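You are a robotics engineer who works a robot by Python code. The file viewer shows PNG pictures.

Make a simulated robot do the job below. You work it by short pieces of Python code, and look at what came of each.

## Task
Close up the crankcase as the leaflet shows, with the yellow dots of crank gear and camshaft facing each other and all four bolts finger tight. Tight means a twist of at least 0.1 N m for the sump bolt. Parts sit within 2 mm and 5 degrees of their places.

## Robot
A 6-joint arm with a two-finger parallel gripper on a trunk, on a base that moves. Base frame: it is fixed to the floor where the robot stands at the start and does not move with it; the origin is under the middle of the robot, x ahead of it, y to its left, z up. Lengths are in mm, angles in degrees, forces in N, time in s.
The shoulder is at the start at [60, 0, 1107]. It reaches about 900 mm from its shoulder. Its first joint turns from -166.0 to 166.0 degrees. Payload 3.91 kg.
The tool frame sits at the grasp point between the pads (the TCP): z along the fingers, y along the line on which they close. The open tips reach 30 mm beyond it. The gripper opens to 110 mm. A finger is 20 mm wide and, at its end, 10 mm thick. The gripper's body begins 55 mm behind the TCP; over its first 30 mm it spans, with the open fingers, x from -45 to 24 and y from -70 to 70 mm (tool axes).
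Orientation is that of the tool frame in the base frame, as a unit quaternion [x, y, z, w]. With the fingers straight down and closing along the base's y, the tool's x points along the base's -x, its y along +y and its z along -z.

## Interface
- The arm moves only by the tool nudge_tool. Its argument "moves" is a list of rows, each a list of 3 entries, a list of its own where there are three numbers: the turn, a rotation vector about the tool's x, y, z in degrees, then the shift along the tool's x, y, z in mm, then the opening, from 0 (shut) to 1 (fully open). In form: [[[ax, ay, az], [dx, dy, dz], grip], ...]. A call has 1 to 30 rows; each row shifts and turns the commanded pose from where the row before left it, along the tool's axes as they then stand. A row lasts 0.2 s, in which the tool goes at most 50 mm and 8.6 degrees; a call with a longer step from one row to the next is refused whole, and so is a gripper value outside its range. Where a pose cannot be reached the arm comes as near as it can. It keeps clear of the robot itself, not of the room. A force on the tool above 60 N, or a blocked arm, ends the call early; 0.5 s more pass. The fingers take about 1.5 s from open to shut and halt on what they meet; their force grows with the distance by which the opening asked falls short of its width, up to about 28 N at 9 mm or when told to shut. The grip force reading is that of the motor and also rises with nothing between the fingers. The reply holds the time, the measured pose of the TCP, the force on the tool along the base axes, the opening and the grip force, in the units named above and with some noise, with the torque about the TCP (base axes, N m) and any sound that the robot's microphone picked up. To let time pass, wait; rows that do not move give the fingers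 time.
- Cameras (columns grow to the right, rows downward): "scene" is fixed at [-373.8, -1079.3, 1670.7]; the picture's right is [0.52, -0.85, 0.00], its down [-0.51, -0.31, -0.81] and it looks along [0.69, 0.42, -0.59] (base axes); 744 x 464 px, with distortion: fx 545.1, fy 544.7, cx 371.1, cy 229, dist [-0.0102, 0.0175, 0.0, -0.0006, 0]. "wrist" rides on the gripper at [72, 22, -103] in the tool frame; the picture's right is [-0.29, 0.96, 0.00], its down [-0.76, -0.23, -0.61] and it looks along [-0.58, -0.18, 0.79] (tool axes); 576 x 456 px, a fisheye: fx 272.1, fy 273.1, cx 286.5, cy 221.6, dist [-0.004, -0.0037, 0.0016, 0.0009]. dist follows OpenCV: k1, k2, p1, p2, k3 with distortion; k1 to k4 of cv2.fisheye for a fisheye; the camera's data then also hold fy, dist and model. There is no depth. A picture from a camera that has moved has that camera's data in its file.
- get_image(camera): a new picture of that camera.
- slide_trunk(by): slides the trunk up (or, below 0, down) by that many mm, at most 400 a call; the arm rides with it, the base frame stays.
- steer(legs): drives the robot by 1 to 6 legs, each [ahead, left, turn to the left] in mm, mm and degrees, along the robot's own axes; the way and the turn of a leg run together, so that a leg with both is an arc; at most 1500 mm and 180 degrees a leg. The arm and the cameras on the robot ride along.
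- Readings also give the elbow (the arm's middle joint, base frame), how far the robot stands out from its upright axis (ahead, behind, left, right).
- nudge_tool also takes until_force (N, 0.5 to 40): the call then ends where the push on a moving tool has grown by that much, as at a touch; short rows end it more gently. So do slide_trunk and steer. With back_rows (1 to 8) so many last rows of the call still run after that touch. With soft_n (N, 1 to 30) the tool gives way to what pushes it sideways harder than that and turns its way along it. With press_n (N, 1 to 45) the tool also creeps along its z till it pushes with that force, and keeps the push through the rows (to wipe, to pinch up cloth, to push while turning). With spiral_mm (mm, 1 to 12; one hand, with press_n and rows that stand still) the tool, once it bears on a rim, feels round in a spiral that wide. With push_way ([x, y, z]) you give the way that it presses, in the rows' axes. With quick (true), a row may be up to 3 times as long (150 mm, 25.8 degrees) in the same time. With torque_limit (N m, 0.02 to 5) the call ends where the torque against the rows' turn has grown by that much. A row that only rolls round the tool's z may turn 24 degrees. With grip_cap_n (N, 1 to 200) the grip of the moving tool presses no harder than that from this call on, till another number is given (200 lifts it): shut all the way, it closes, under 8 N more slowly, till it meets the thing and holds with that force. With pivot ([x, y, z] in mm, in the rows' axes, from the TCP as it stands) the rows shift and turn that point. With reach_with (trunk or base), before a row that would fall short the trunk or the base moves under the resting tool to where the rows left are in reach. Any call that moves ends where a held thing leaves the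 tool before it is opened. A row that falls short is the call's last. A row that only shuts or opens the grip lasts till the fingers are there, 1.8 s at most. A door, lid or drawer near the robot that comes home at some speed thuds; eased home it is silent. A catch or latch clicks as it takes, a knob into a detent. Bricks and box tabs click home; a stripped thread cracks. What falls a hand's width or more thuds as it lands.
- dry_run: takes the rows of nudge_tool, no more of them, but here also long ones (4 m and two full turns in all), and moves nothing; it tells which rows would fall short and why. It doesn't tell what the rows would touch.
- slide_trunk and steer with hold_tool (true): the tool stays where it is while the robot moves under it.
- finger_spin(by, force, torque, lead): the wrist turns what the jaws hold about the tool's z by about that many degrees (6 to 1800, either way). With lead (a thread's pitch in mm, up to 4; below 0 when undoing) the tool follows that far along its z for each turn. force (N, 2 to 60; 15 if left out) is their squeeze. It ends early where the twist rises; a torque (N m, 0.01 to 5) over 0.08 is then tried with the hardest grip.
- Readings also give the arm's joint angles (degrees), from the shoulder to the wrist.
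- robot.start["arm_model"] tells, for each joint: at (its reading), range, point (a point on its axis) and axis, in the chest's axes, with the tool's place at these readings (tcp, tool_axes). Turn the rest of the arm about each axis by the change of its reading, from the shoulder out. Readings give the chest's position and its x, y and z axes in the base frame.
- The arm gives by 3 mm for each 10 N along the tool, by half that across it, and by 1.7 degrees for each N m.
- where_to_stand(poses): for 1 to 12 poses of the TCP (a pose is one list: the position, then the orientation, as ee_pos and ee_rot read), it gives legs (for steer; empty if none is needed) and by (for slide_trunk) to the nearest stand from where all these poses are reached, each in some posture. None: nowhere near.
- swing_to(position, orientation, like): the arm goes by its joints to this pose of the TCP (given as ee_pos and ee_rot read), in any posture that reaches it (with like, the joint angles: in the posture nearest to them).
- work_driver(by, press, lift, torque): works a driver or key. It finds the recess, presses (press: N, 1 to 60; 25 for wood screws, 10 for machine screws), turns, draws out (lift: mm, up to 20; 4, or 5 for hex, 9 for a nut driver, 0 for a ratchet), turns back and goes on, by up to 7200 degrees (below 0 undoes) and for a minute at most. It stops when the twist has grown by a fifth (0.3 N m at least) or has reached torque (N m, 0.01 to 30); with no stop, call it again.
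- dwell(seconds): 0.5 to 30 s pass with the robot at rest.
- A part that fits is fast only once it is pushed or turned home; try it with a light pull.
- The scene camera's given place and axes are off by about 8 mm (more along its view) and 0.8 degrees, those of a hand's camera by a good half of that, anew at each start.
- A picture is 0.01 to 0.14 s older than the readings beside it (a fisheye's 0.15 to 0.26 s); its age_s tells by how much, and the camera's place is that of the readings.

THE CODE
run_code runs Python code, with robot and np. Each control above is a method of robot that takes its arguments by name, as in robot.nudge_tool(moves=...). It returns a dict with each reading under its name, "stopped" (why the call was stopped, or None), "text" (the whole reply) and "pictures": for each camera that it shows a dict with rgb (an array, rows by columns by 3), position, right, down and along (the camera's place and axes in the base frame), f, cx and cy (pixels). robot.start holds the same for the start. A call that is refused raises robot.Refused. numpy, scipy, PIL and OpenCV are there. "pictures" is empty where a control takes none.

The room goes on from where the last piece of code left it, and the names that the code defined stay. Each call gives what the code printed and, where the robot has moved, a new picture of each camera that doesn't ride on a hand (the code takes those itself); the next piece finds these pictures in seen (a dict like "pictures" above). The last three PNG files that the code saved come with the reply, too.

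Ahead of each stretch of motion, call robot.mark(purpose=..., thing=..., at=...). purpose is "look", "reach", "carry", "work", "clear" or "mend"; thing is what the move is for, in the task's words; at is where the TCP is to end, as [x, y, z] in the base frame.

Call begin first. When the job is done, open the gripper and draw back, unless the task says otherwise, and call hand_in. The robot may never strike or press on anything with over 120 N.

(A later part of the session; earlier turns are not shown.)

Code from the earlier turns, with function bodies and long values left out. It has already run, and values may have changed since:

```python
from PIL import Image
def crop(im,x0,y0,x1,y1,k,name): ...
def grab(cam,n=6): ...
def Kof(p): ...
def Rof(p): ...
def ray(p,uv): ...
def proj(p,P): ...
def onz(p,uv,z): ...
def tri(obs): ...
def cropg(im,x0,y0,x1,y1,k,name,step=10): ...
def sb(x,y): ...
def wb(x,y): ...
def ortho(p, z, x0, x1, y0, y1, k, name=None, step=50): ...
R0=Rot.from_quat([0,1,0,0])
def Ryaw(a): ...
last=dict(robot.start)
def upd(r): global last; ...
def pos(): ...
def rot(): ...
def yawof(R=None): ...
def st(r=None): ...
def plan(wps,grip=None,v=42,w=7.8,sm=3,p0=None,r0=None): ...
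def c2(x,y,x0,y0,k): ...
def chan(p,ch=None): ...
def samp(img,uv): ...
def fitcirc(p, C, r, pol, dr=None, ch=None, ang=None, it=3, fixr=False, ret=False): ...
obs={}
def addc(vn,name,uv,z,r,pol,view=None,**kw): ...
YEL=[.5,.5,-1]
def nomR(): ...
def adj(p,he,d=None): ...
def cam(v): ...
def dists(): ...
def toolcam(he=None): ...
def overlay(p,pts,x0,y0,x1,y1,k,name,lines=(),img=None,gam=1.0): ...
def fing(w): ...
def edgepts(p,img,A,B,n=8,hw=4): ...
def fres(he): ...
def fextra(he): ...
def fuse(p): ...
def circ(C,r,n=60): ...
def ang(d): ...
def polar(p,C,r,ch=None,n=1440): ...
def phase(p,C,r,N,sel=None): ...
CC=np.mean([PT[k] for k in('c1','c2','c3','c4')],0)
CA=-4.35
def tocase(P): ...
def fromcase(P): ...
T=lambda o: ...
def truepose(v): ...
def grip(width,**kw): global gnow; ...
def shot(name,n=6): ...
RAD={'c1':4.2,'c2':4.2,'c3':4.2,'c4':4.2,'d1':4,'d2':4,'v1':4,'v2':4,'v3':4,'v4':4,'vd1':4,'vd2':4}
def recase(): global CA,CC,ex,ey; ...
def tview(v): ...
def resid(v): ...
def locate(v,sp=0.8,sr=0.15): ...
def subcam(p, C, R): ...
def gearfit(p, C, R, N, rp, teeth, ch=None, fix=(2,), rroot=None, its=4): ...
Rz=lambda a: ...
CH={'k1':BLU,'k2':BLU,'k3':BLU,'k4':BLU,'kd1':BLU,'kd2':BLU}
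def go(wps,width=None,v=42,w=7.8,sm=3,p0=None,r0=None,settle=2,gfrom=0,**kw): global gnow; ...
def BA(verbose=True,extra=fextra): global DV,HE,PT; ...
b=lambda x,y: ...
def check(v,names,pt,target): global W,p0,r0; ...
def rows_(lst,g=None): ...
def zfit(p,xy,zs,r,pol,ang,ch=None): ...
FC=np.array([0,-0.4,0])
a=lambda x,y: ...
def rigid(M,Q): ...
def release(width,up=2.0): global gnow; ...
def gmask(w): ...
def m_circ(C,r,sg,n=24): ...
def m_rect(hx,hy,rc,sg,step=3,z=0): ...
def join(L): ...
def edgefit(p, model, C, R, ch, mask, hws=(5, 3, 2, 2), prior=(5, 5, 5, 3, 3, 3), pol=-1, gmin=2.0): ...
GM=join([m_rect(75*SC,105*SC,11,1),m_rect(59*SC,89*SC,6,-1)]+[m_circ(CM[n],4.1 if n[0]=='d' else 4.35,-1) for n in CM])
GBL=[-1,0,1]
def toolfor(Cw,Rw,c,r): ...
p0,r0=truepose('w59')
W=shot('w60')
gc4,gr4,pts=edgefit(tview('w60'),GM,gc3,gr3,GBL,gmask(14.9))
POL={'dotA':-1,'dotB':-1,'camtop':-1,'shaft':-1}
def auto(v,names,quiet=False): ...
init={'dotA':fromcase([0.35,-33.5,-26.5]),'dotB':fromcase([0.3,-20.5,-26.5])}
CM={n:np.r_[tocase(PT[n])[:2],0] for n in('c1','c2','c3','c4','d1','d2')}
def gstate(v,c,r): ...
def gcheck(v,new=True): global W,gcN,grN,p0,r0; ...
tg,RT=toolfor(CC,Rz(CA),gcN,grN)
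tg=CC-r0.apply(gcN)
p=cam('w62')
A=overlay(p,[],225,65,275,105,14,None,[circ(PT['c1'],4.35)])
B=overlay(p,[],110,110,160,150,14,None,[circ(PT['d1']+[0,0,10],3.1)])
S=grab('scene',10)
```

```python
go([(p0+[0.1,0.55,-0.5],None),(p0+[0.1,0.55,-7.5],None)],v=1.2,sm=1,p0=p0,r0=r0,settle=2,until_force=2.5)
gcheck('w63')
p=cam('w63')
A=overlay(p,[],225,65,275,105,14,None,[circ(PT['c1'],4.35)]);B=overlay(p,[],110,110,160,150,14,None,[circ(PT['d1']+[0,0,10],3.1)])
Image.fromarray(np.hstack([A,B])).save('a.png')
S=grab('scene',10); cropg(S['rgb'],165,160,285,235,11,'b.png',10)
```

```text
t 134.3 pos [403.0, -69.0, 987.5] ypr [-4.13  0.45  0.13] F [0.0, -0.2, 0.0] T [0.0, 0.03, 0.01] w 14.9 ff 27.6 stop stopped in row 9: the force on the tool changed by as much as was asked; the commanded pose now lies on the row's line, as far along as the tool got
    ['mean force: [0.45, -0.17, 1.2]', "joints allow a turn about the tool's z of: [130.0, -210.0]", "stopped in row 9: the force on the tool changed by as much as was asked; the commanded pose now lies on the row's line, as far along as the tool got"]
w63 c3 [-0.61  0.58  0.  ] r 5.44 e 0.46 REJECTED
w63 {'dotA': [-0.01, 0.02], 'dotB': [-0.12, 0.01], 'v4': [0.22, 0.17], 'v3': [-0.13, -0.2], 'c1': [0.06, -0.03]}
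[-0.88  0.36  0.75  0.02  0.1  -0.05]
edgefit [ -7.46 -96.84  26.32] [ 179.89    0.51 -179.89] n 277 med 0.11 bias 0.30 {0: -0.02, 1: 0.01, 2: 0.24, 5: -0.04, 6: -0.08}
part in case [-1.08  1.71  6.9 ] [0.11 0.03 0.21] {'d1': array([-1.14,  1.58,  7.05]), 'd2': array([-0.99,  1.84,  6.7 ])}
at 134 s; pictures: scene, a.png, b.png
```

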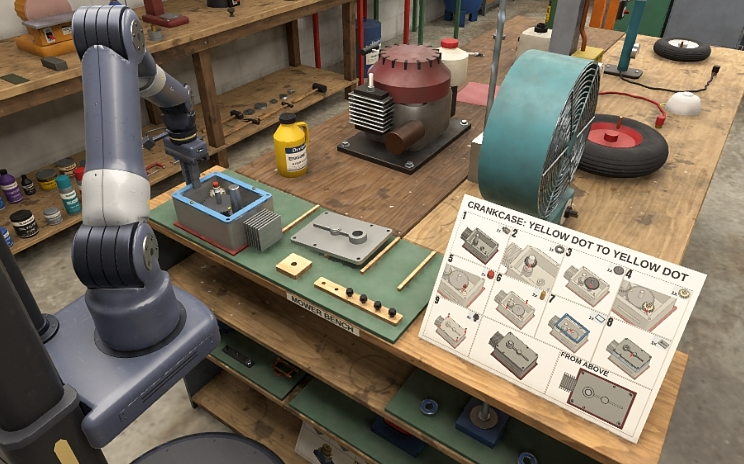

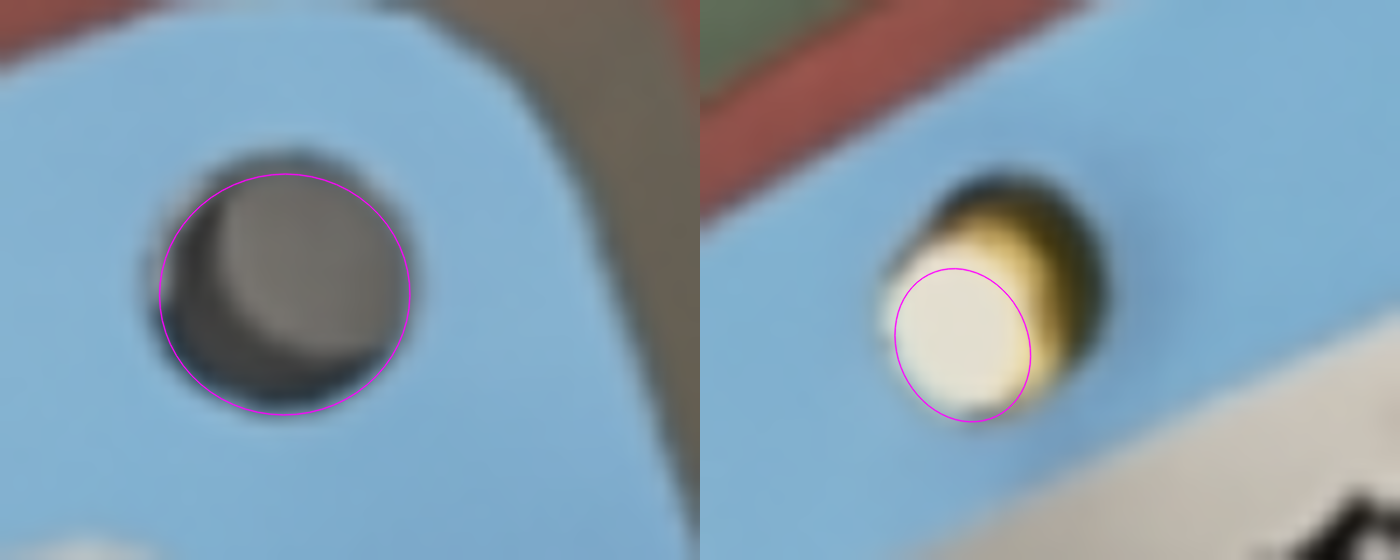

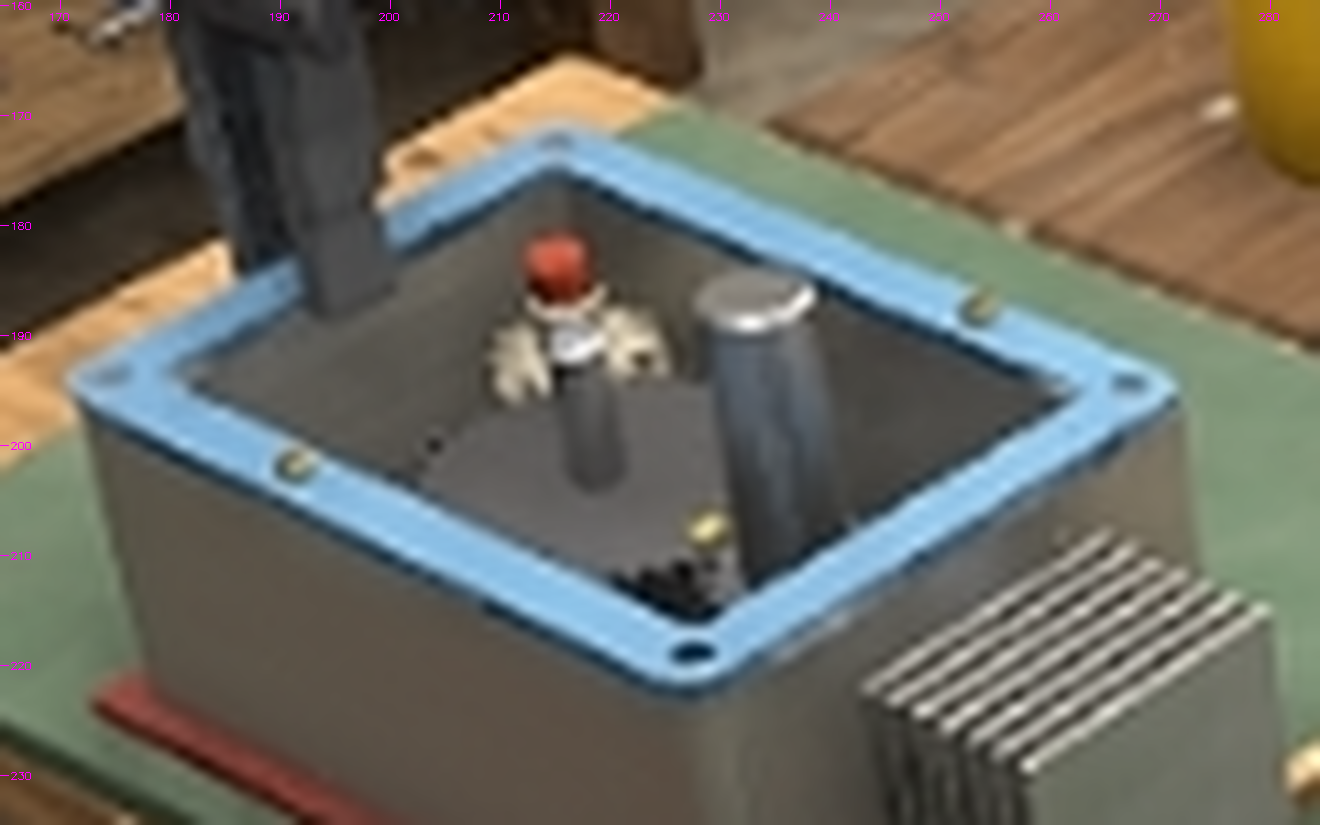

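```python
go([(p0+[0.6,-1.2,-0.5],None),(p0+[0.6,-1.2,-3.6],None)],v=1.3,sm=1,p0=p0,r0=r0,settle=1,until_force=5)
gcheck('w64')
robot.mark(purpose='clear',thing='gasket',at=(p0+[0,0,80]).tolist())
grip(26)
W=shot('w65'); auto('w65',['dotA','dotB','v4','v3'],True)
p=cam('w65'); C,R,pts=edgefit(p,GM,CC+[0,0,2],Rz(CA),GBL,gmask(26)); print(tocase(C))
A=overlay(p,[],225,65,275,105,14,None,[]);B=overlay(p,[],110,110,160,150,14,None,[circ(PT['d1']+[0,0,10],3.1)])
Image.fromarray(np.hstack([A,B])).save('a.png')
S=grab('scene',10); cropg(S['rgb'],165,160,285,235,11,'b.png',10)
```

```text
t 135.5 pos [404.2, -70.9, 986.4] ypr [-4.13  0.45  0.13] F [0.1, 0.3, -0.7] T [0.0, -0.02, 0.03] w 14.9 ff 28.0 stop stopped in row 4: the force on the tool changed by as much as was asked; the commanded pose now lies on the row's line, as far along as the tool got
    ["joints allow a turn about the tool's z of: [130.0, -210.0]", "stopped in row 4: the force on the tool changed by as much as was asked; the commanded pose now lies on the row's line, as far along as the tool got"]
w64 c3 [ 0.39 -1.13  0.  ] r 5.41 e 0.60 REJECTED
w64 {'dotA': [-0.02, -0.02], 'dotB': [-0.06, 0.05], 'v4': [0.2, 0.11], 'v3': [-0.15, -0.11], 'c1': [0.03, -0.01]}
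[ 0.11 -0.21  0.75 -0.01  0.02 -0.  ]
edgefit [ -7.36 -96.64  25.79] [ 179.84    0.42 -179.59] n 281 med 0.17 bias 0.28 {0: -0.04, 1: 0.04, 2: 0.28, 5: -0.14, 6: 0.32}
part in case [0.09 0.2  6.9 ] [0.18 0.14 0.5 ] {'d1': array([-0.01, -0.01,  7.32]), 'd2': array([0.23, 0.41, 6.35])}
t 136.2 pos [404.4, -70.6, 986.0] ypr [-4.13  0.57  0.02] F [-0.8, -0.1, -0.3] T [0.01, 0.0, -0.01] w 25.7 ff 0.0 stop None
    ['mean force: [0.14, 0.26, 0.06]', "joints allow a turn about the tool's z of: [130.0, -210.0]"]
edgefit [ 403.56 -168.47  954.74] [-4.18  0.   -0.14] n 303 med 0.15 bias 0.42 {0: -0.02, 1: -0.01, 2: 0.34, 5: 0.01, 6: 0.15}
[ 0.49 -0.42  0.48]
at 136 s; pictures: scene, a.png, b.png
```

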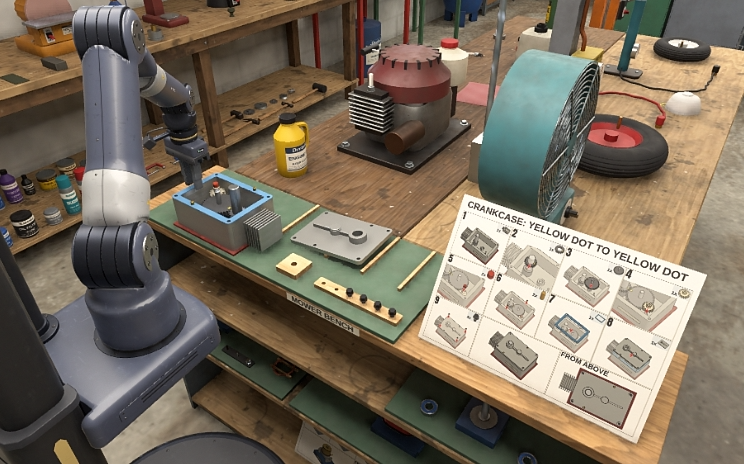

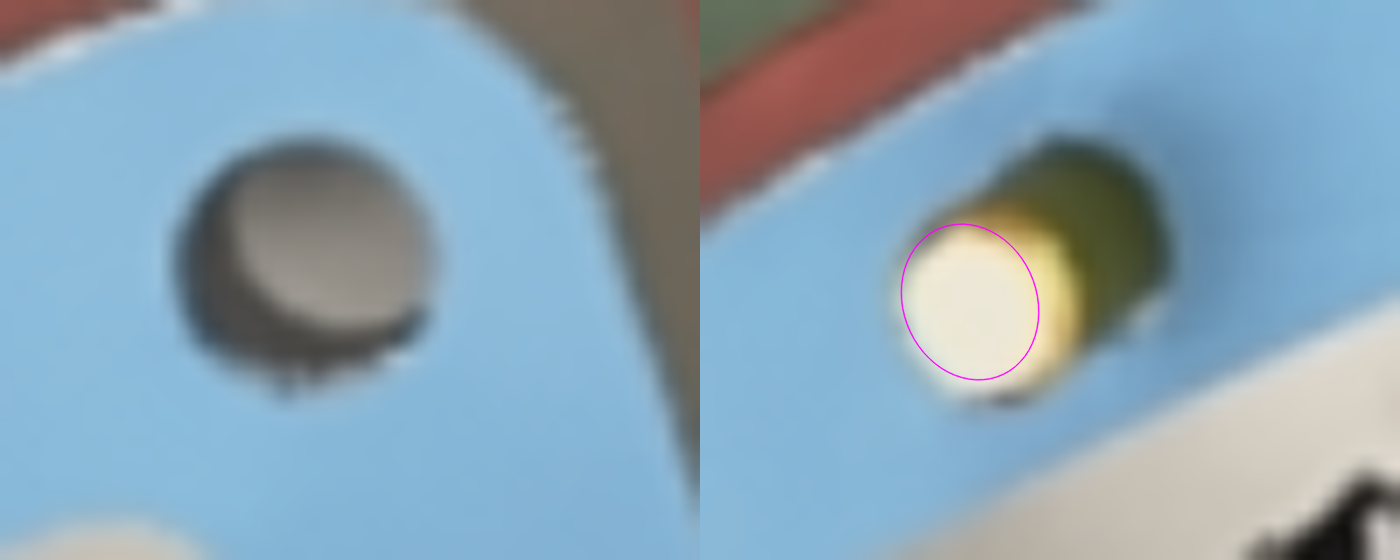

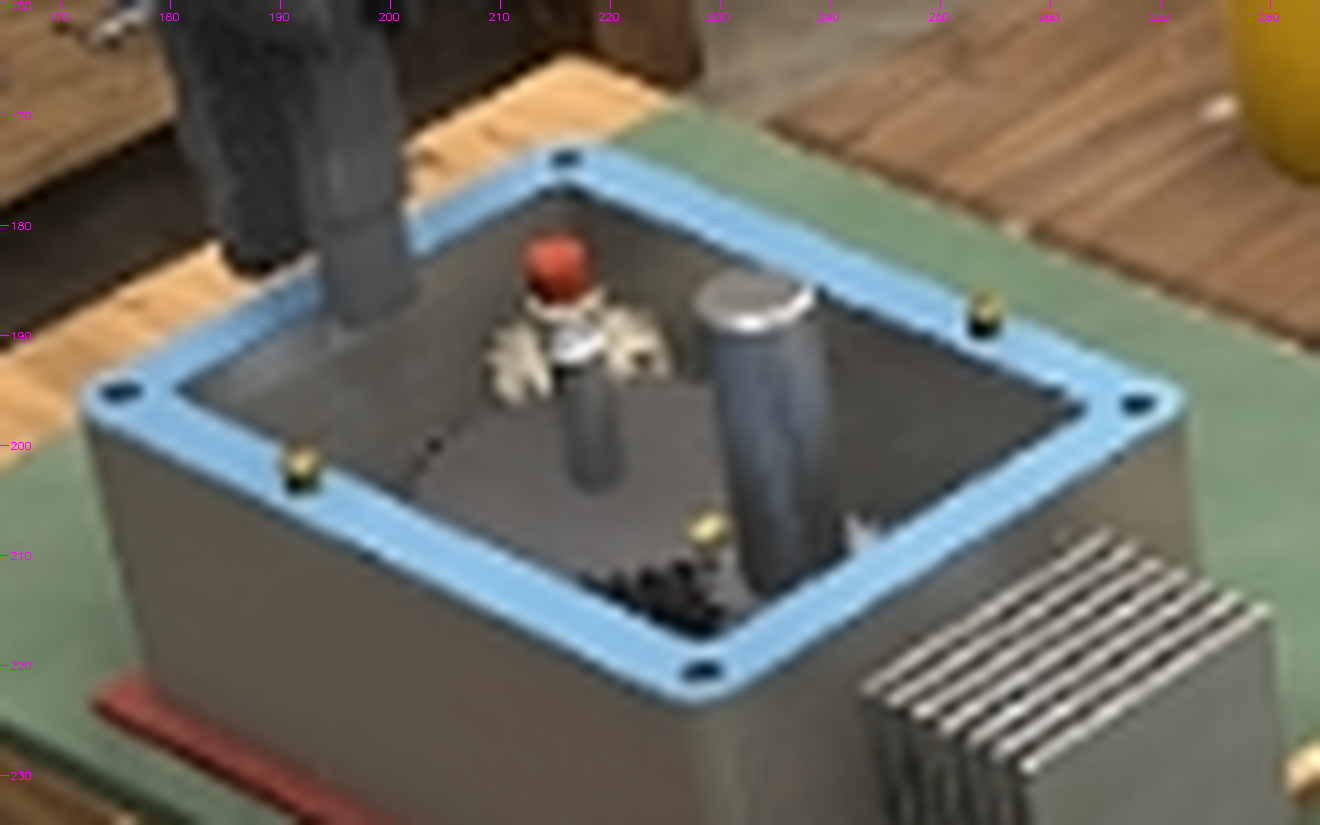

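```python
VM={'v1':'c1','v2':'c2','v3':'c3','v4':'c4','vd1':'d1'}
VC,VR=rigid([CM[VM[n]] for n in VM],[PT[n] for n in VM]); print(VR.inv().apply(PT['vb']-VC))
RC=VR*Rz(90)*R0; VP=VC+VR.apply([0,-9,0]); tg=VP-RC.apply(FC+[0,0,31.5])
robot.mark(purpose='reach',thing='cover',at=tg.tolist())
p0,r0=truepose('w65')
go([(p0+[0,0,75],None),(p0+[45,-110,80],20),(tg+[0,20,110],RC),(tg-RC.apply([0,0,42]),RC)],22,p0=p0,r0=r0,gfrom=3)
check('w66',['v1','v2','v3','v4','vd1','blk'],FC+[0,0,31.5],VP)
cropg(W['rgb'],0,0,576,456,2.4,'a.png',20)
```

```text
rigid [ 498.33 -456.62  888.88] [-1.46  0.01 -4.99] res [0.12 0.04 0.42 0.2  0.12]
[  0.09 -49.84  17.53]
t 140.9 pos [498.5, -460.1, 963.7] ypr [88.46 -0.02 -4.62] F [0.4, -0.2, -0.3] T [-0.01, -0.02, 0.03] w 22.0 ff 0.1 stop None
    ['mean force: [0.09, 0.34, -0.28]', "joints allow a turn about the tool's z of: [270.0, -70.0]"]
w66 v2 [-2.48  1.72  0.  ] r 4.49 e 0.50 REJECTED
w66 DV [ 0.85 -1.41 -0.5   0.07  0.1   0.07] pose [ 499.6  -460.75  963.5 ] [88.55  0.08 -4.62] offset from target [ 1.85  2.28 42.44]
at 141 s; pictures: scene, a.png
```

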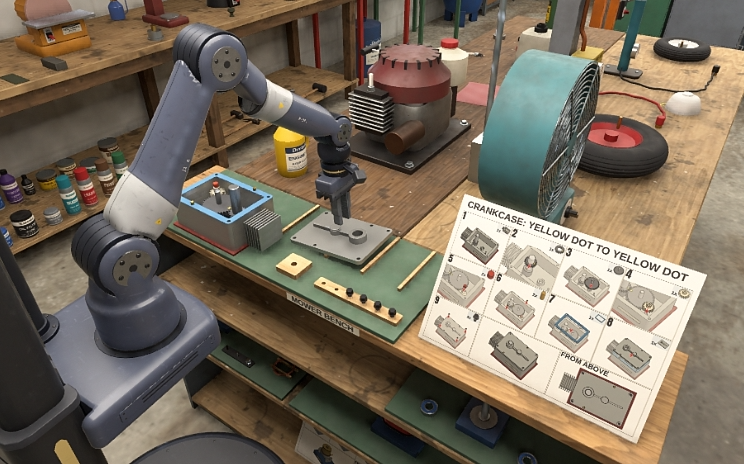

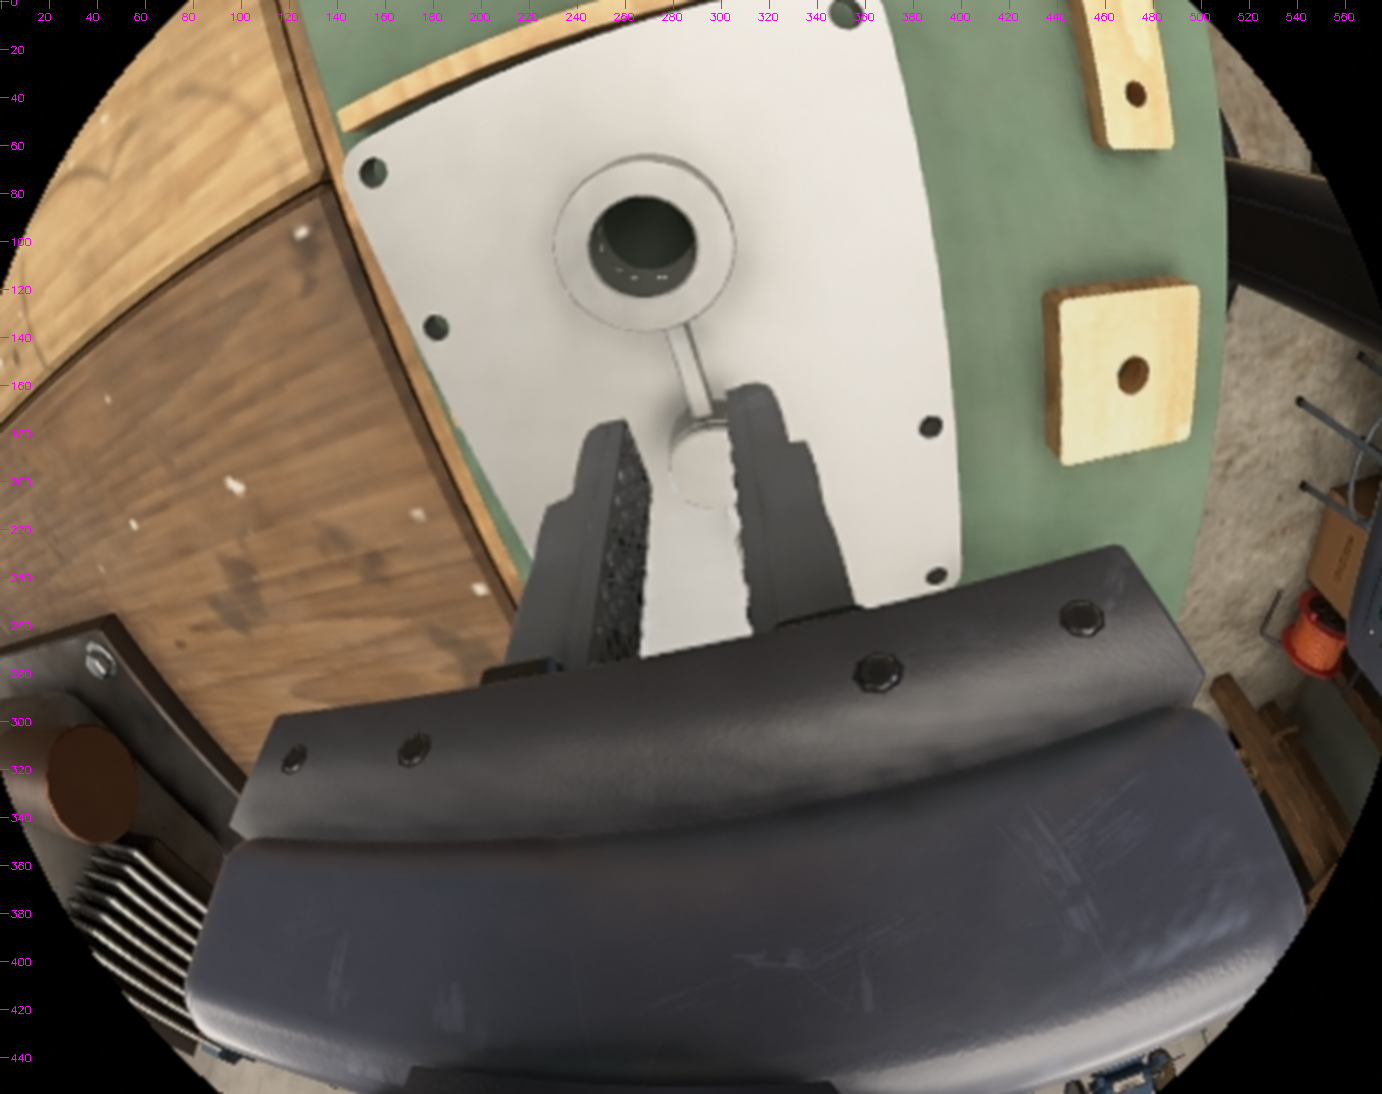

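```python
obs.pop(('w66','v4'),None)
PT['vd2']=VC+VR.apply(CM['d2']); VM['vd2']='d2'; RAD['vb']=12.8
auto('w66',['vd2','vb']); auto('w52',['vd2','vb'],True); auto('w53',['vd2','vb','v3','v4'],True); auto('w59',['v3','v4'],True)
BA(False); recase(); CM={n:np.r_[tocase(PT[n])[:2],0] for n in('c1','c2','c3','c4','d1','d2')}
VC,VR=rigid([CM[VM[n]] for n in VM],[PT[n] for n in VM]); print(VR.inv().apply(PT['vb']-VC))
def box(x0,x1,y0,y1,z): return [[x0,y0,z],[x1,y0,z],[x1,y1,z],[x0,y1,z],[x0,y0,z]]
vc=lambda v:subcam(cam(v),VC,VR)
b=lambda x,y:c2(x,y,180,95,5.5)
for q in((449,783),(481,777)): print(onz(vc('w3'),b(*q),0))
for z in(6,7,8,9): print(z,[onz(vc('w3'),b(*q),z) for q in((451,812),(483,806))])
L=[circ([0,-50,17.7],21.5),circ([0,-50,0],21.5),circ([0,16,0],13),circ([0,16,12],13),box(-2.3,2.3,-29,3,7),box(-2.3,2.3,-29,3,0),box(-2.3,2.3,29,80,7)]
A=overlay(vc('w53'),[],60,200,180,280,8,None,L);B=overlay(vc('w53'),[],60,200,180,280,8,None,[]); Image.fromarray(np.vstack([A,B])).save('a.png')
overlay(vc('w66'),[],220,55,340,220,7,'b.png',L);
overlay(vc('w22'),[],330,140,530,260,6,'c.png',[box(-75,75,-105,105,0),box(-75,75,-105,105,-10)]);
```

```text
w66 vd2 [-0.15  0.1   0.  ] r 3.98 e 0.09 
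w66 vb [ 0.02 -0.09  0.  ] r 12.85 e 0.20 
HE [-0.08 -0.53  3.56 -0.2   0.13 -0.03] sd [0.12 0.16 0.24 0.04 0.03 0.03] cost 338.0194665244308 dof 648
case [ 403.04 -168.02  954.29] -4.237563613451494
rigid [ 498.29 -456.71  888.87] [-1.49  0.09 -5.  ] res [0.06 0.1  0.05 0.09 0.05 0.06]
[  0.08 -50.02  17.39]
[-3.2  84.52  0.  ]
[ 2.55 84.42  0.  ]
6 [array([-2.84, 82.71,  6.  ]), array([ 2.82, 82.64,  6.  ])]
7 [array([-2.52, 83.41,  7.  ]), array([ 3.11, 83.34,  7.  ])]
8 [array([-2.2 , 84.12,  8.  ]), array([ 3.41, 84.05,  8.  ])]
9 [array([-1.88, 84.83,  9.  ]), array([ 3.7 , 84.76,  9.  ])]
at 141 s; pictures: a.png, b.png, c.png
```

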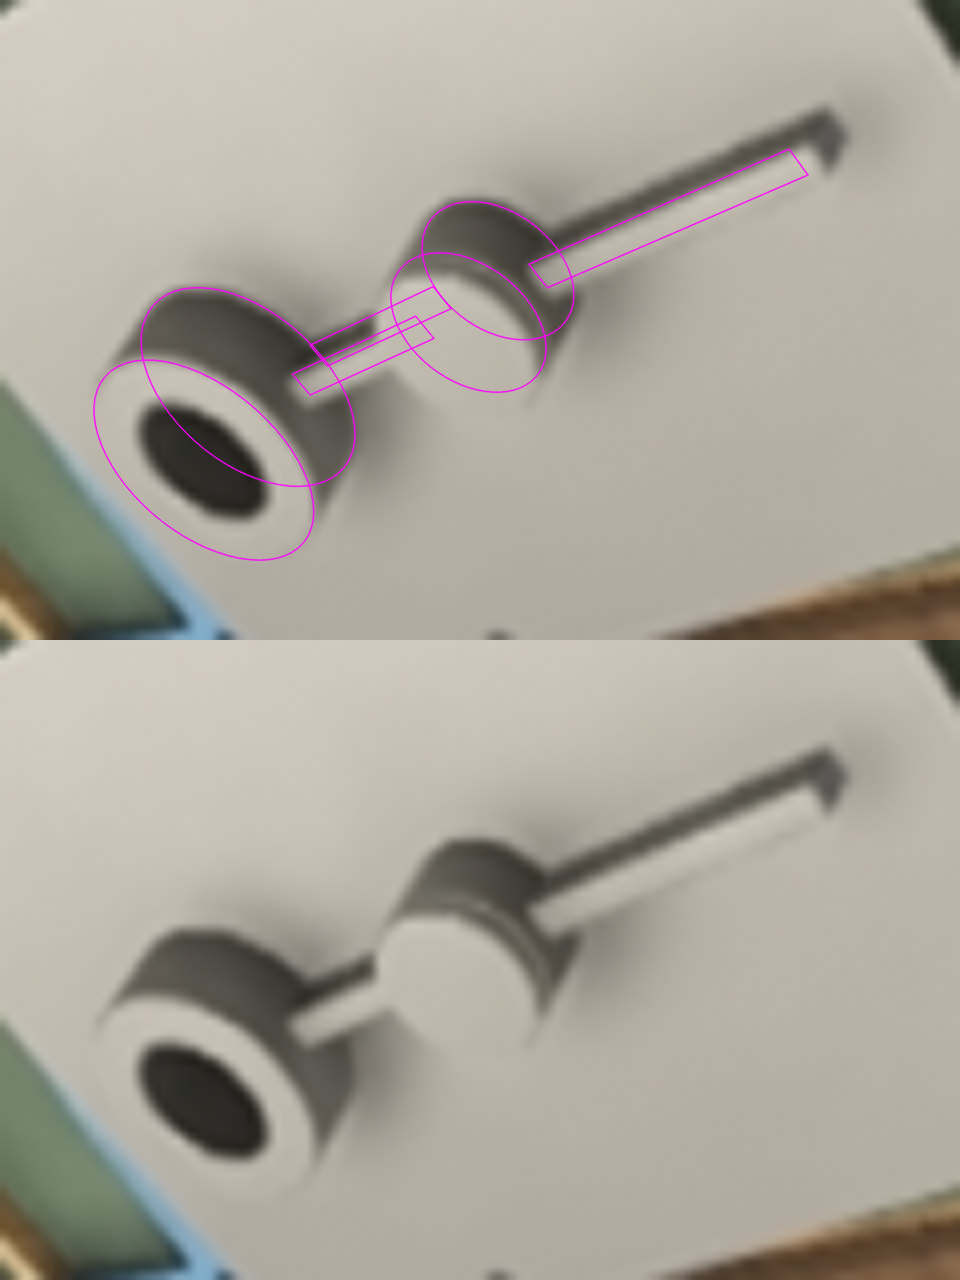

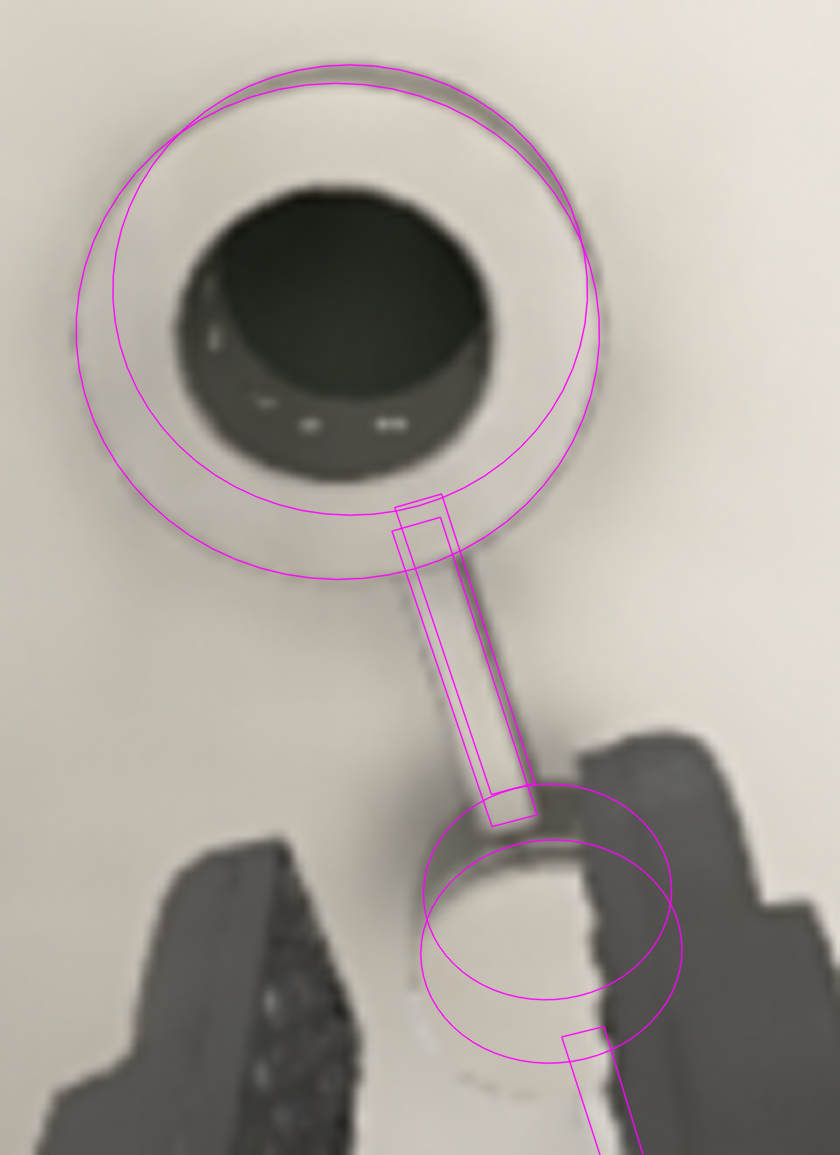

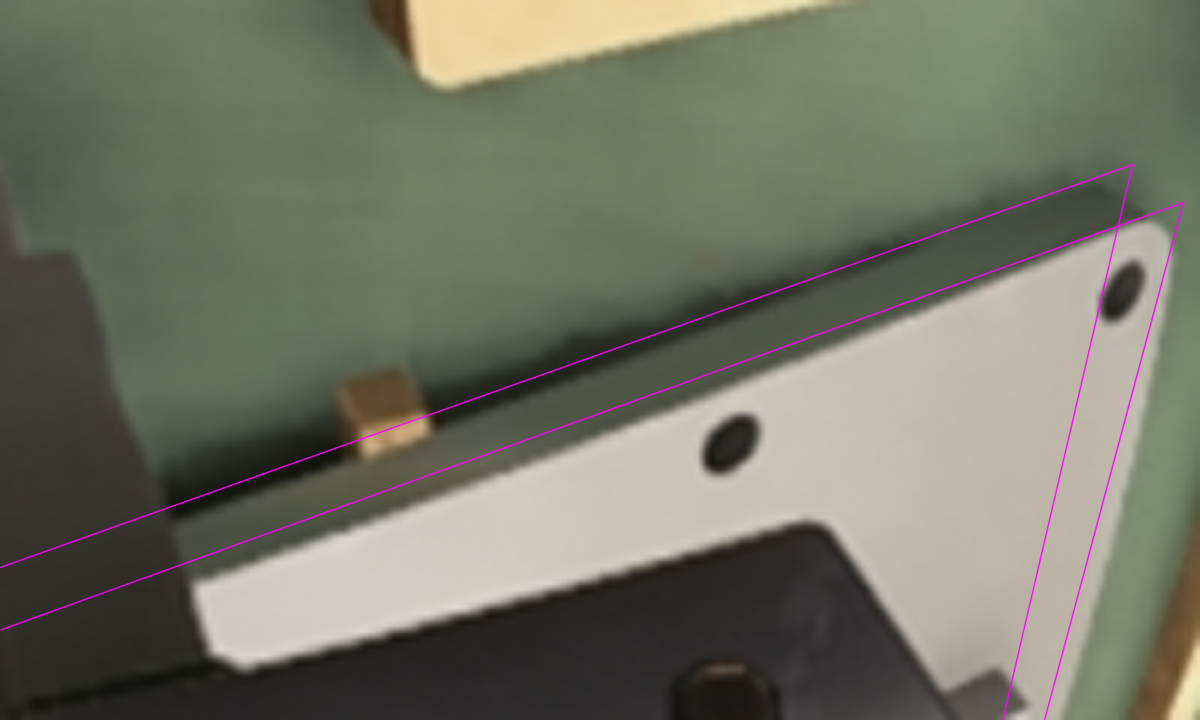

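```python
p0,r0=truepose('w66')
RC=VR*Rz(90)*R0; VP=VC+VR.apply([0,-9.5,0]); GPT=FC+[0,0,31.4]; tg=VP-RC.apply(GPT)
go([(tg-RC.apply([0,0,20]),RC)],22,v=12,sm=2,p0=p0,r0=r0)
check('w67',['v1','v3','vd1','vd2','vb','blk'],GPT,VP); print(VR.inv().apply(p0+r0.apply(GPT)-VP))
if ('w67','vb') in obs and np.abs(DV['w67'][:3]).max()<3:
    go([(tg-RC.apply([0,0,16]),RC),(tg,RC)],22,v=5,sm=1,p0=p0,r0=r0,until_force=4)
    check('w68',['v3','vd1','vd2','vb','blk'],GPT,VP); print(VR.inv().apply(p0+r0.apply(GPT)-VP))
cropg(W['rgb'],0,0,576,456,2.4,'a.png',20)
```

```text
t 142.0 pos [496.5, -458.3, 940.4] ypr [88.56  0.39 -5.02] F [0.4, 0.4, -0.5] T [0.03, -0.01, -0.01] w 22.0 ff 0.2 stop None
    ['mean force: [0.13, -0.13, 0.11]', "joints allow a turn about the tool's z of: [270.0, -70.0]"]
w67 v1 [ 0.9  -0.87  0.  ] r 2.72 e 0.37 REJECTED
w67 DV [-0.82 -1.21 -0.03 -0.05 -0.03 -0.09] pose [ 496.28 -460.58  940.21] [88.43  0.42 -5.08] offset from target [-1.59  2.8  19.23]
[-1.7   1.07 19.39]
t 143.7 pos [497.7, -463.4, 923.5] ypr [88.38  0.15 -4.78] F [-0.7, -0.3, 0.4] T [-0.04, 0.0, 0.0] w 22.0 ff 0.0 stop stopped in row 6: the force on the tool changed by as much as was asked; the commanded pose now lies on the row's line, as far along as the tool got
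    ['mean force: [-0.4, 0.18, 4.16]', "joints allow a turn about the tool's z of: [270.0, -70.0]", "stopped in row 6: the force on the tool changed by as much as was asked; the commanded pose now lies on the row's line, as far along as the tool got"]
w68 DV [-0.14 -0.98 -0.79 -0.12  0.07 -0.06] pose [ 496.88 -463.91  922.14] [88.42  0.15 -4.87] offset from target [-0.85 -0.42  1.15]
[-0.84 -0.54  1.1 ]
at 144 s; pictures: scene, a.png
```

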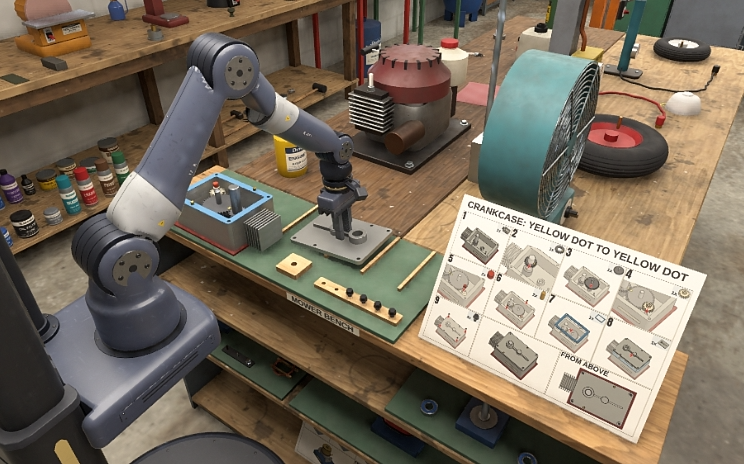

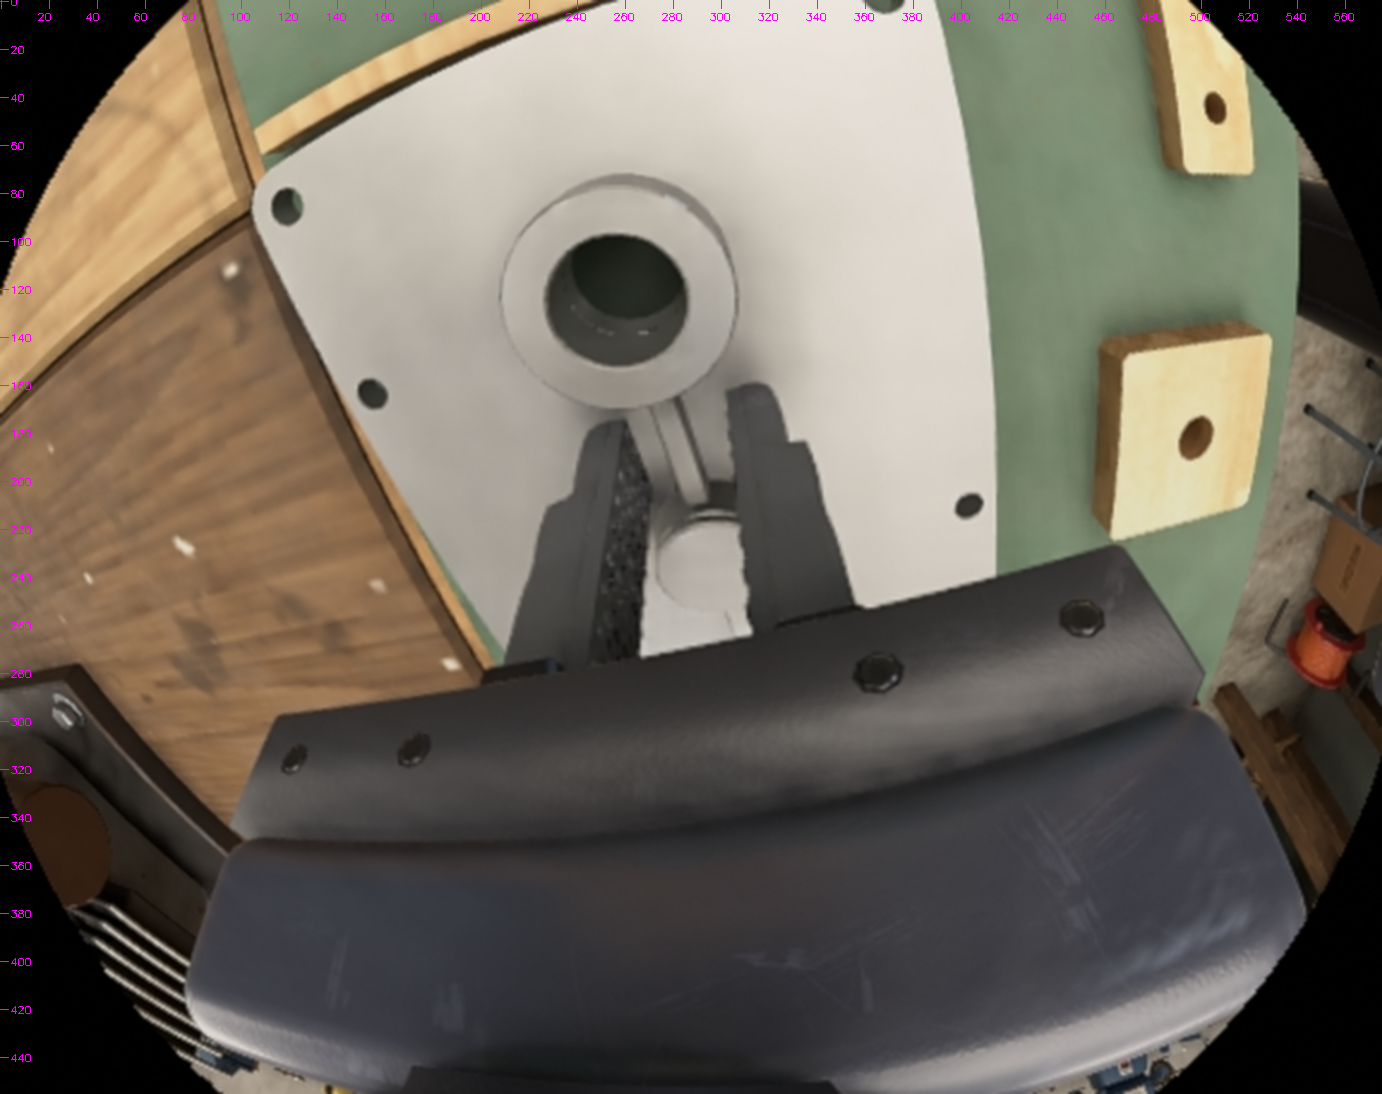

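```python
go([(p0+VR.apply([0.6,0.4,1.0]),None)],v=2,sm=1,p0=p0,r0=r0,settle=0)
grip(0); W=shot('w69')
VMOD=join([m_circ([0,-50,17.45],12.88,-1,60)]+[m_circ(CM[n],4.1 if n[0]=='d' else 4.35,-1) for n in ('c3','d1','d2')]+[m_rect(74.8,104.8,12,1,5)])
vc0=r0.inv().apply(VC-p0); vr0=r0.inv()*VR; print(vc0,vr0.as_euler('ZYX',degrees=True))
vc1,vr1,_=edgefit(tview('w68'),VMOD,vc0,vr0,None,gmask(22))
vc2,vr2,_=edgefit(tview('w69'),VMOD,vc0,vr0,None,gmask(6))
if 4<last['gripper_width']<7.5:
    robot.mark(purpose='carry',thing='cover',at=fromcase([0,-9.5,44]).tolist())
    go([(p0+[0,0,14],None),(p0+[0,0,42],88)],v=9,p0=p0,r0=r0)
    W=shot('w70')
    vc3,vr3,pts=edgefit(tview('w70'),VMOD,vc2,vr2,None,gmask(6))
    overlay(tview('w70'),pts,80,0,500,300,3.2,'a.png')
```

```text
t 144.0 pos [497.7, -462.1, 923.8] ypr [88.38  0.07 -4.87] F [-1.0, -0.1, -0.2] T [0.02, -0.01, 0.03] w 22.0 ff 0.0 stop None
    ["joints allow a turn about the tool's z of: [270.0, -70.0]"]
t 144.8 pos [498.1, -462.5, 924.3] ypr [88.38  0.07 -4.87] F [0.5, 0.8, 0.4] T [0.02, 0.01, -0.01] w 6.0 ff 28.4 stop None
    ['mean force: [0.66, 0.18, -0.02]', "joints allow a turn about the tool's z of: [270.0, -70.0]"]
[-10.04  -1.22  32.53] [-90.11  -0.07 179.88]
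edgefit [-10.05  -1.16  32.42] [-90.09  -0.08 179.81] n 200 med 0.12 bias 0.08 {0: 0.06, 1: 0.12, 2: -0.05, 3: -0.05, 4: -0.06}
edgefit [-9.53 -0.16 33.21] [-90.02  -0.11 179.76] n 201 med 0.13 bias 0.12 {0: 0.11, 1: 0.18, 2: -0.05, 3: -0.07, 4: -0.05}
t 146.7 pos [497.1, -463.0, 964.3] ypr [88.22 -0.08  0.08] F [-0.5, 0.4, -9.1] T [-0.06, 0.03, 0.0] w 6.0 ff 27.5 stop None
    ['mean force: [-0.24, -0.05, -8.62]', "joints allow a turn about the tool's z of: [270.0, -70.0]"]
edgefit [-9.54 -0.15 33.11] [-90.01   0.01 179.85] n 202 med 0.15 bias 0.03 {0: 0.17, 1: 0.15, 2: -0.08, 3: 0.02, 4: -0.07}
at 147 s; pictures: scene, a.png
```

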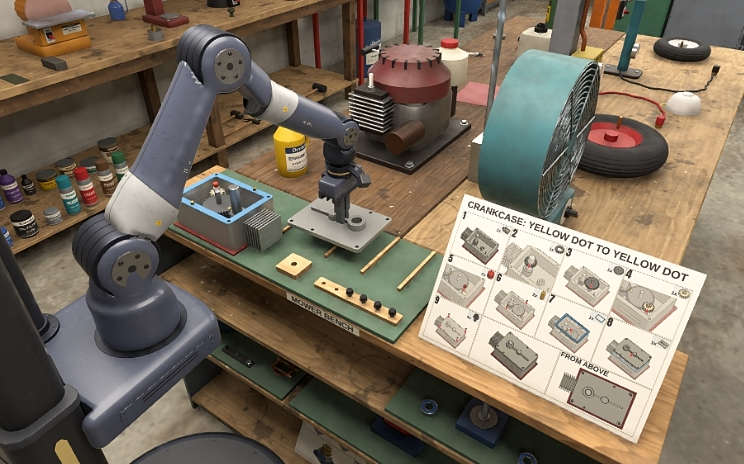

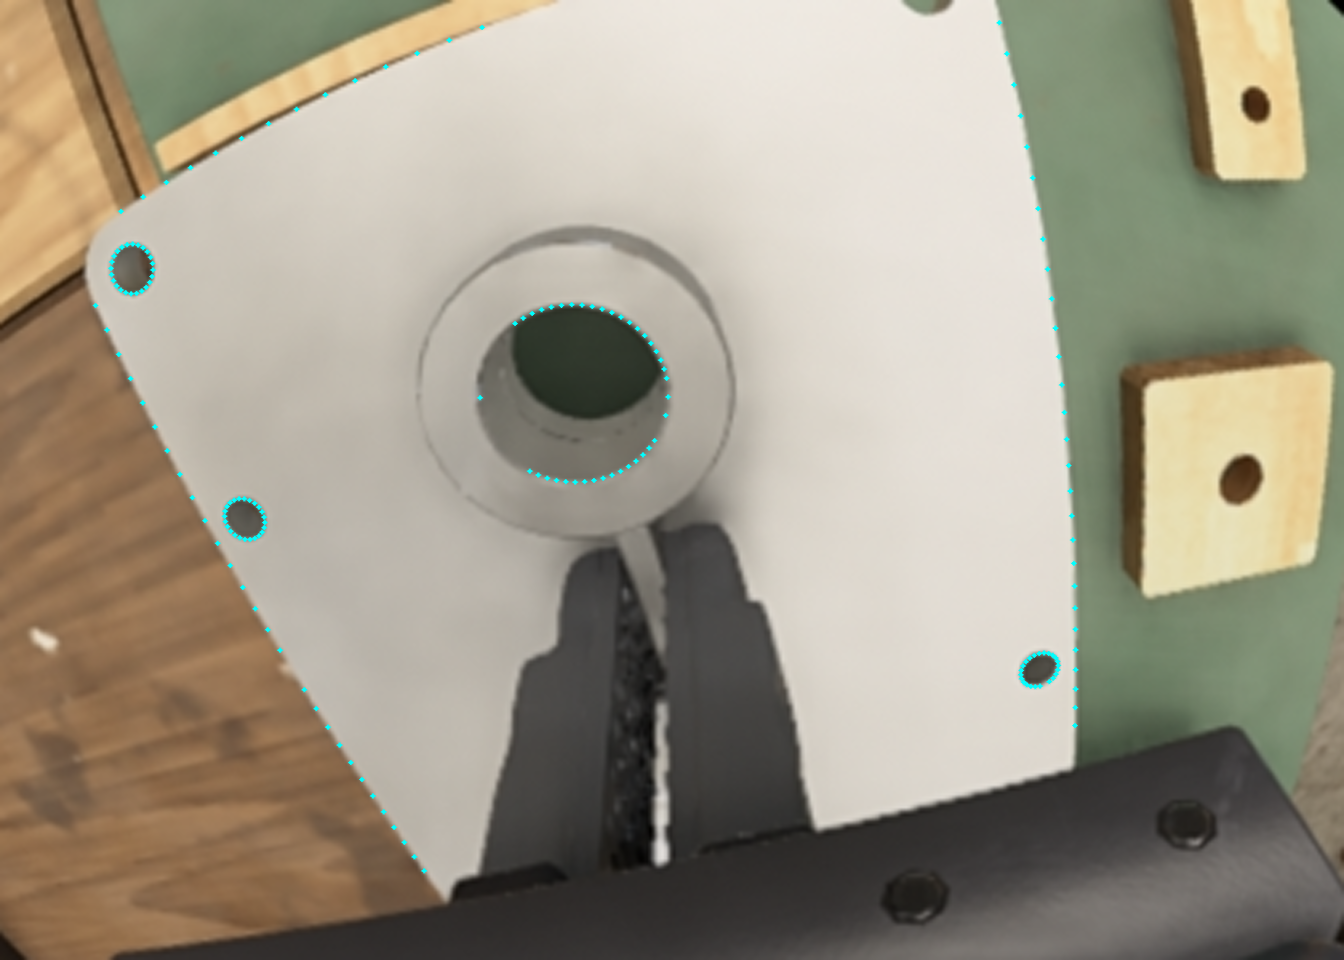

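```python
auto('w70',['blk'],True); p0,r0=truepose('w70')
vcN,vrN=vc3,vr3
tg,RT=toolfor(CC,Rz(CA),vcN,vrN); print(tg,yawof(RT))
go([(p0+[0,0,120],None),(tg+[0,0,96],RT),(tg+[0,0,70],RT)],v=26,sm=4,p0=p0,r0=r0,settle=4)
W=shot('w71')
vc4,vr4,pts=edgefit(tview('w71'),VMOD,vc3,vr3,None,gmask(6))
cropg(W['rgb'],0,0,576,456,2.4,'a.png',20)
S=grab('scene',10); cropg(S['rgb'],155,130,285,235,10,'b.png',10)
```

```text
[ 402.18 -177.62  987.37] [85.76 -0.    0.15]
t 152.6 pos [404.5, -177.8, 1058.7] ypr [85.87  0.24  0.09] F [0.1, 0.1, -8.7] T [-0.07, -0.02, 0.01] w 6.0 ff 28.2 stop None
    ['mean force: [0.07, -0.02, -8.56]', "joints allow a turn about the tool's z of: [230.0, -100.0]"]
edgefit [-9.43 -0.11 33.03] [-90.08   0.09 179.97] n 204 med 0.16 bias -0.01 {0: 0.17, 1: 0.12, 2: -0.24, 3: -0.15, 4: -0.06}
at 153 s; pictures: scene, a.png, b.png
```

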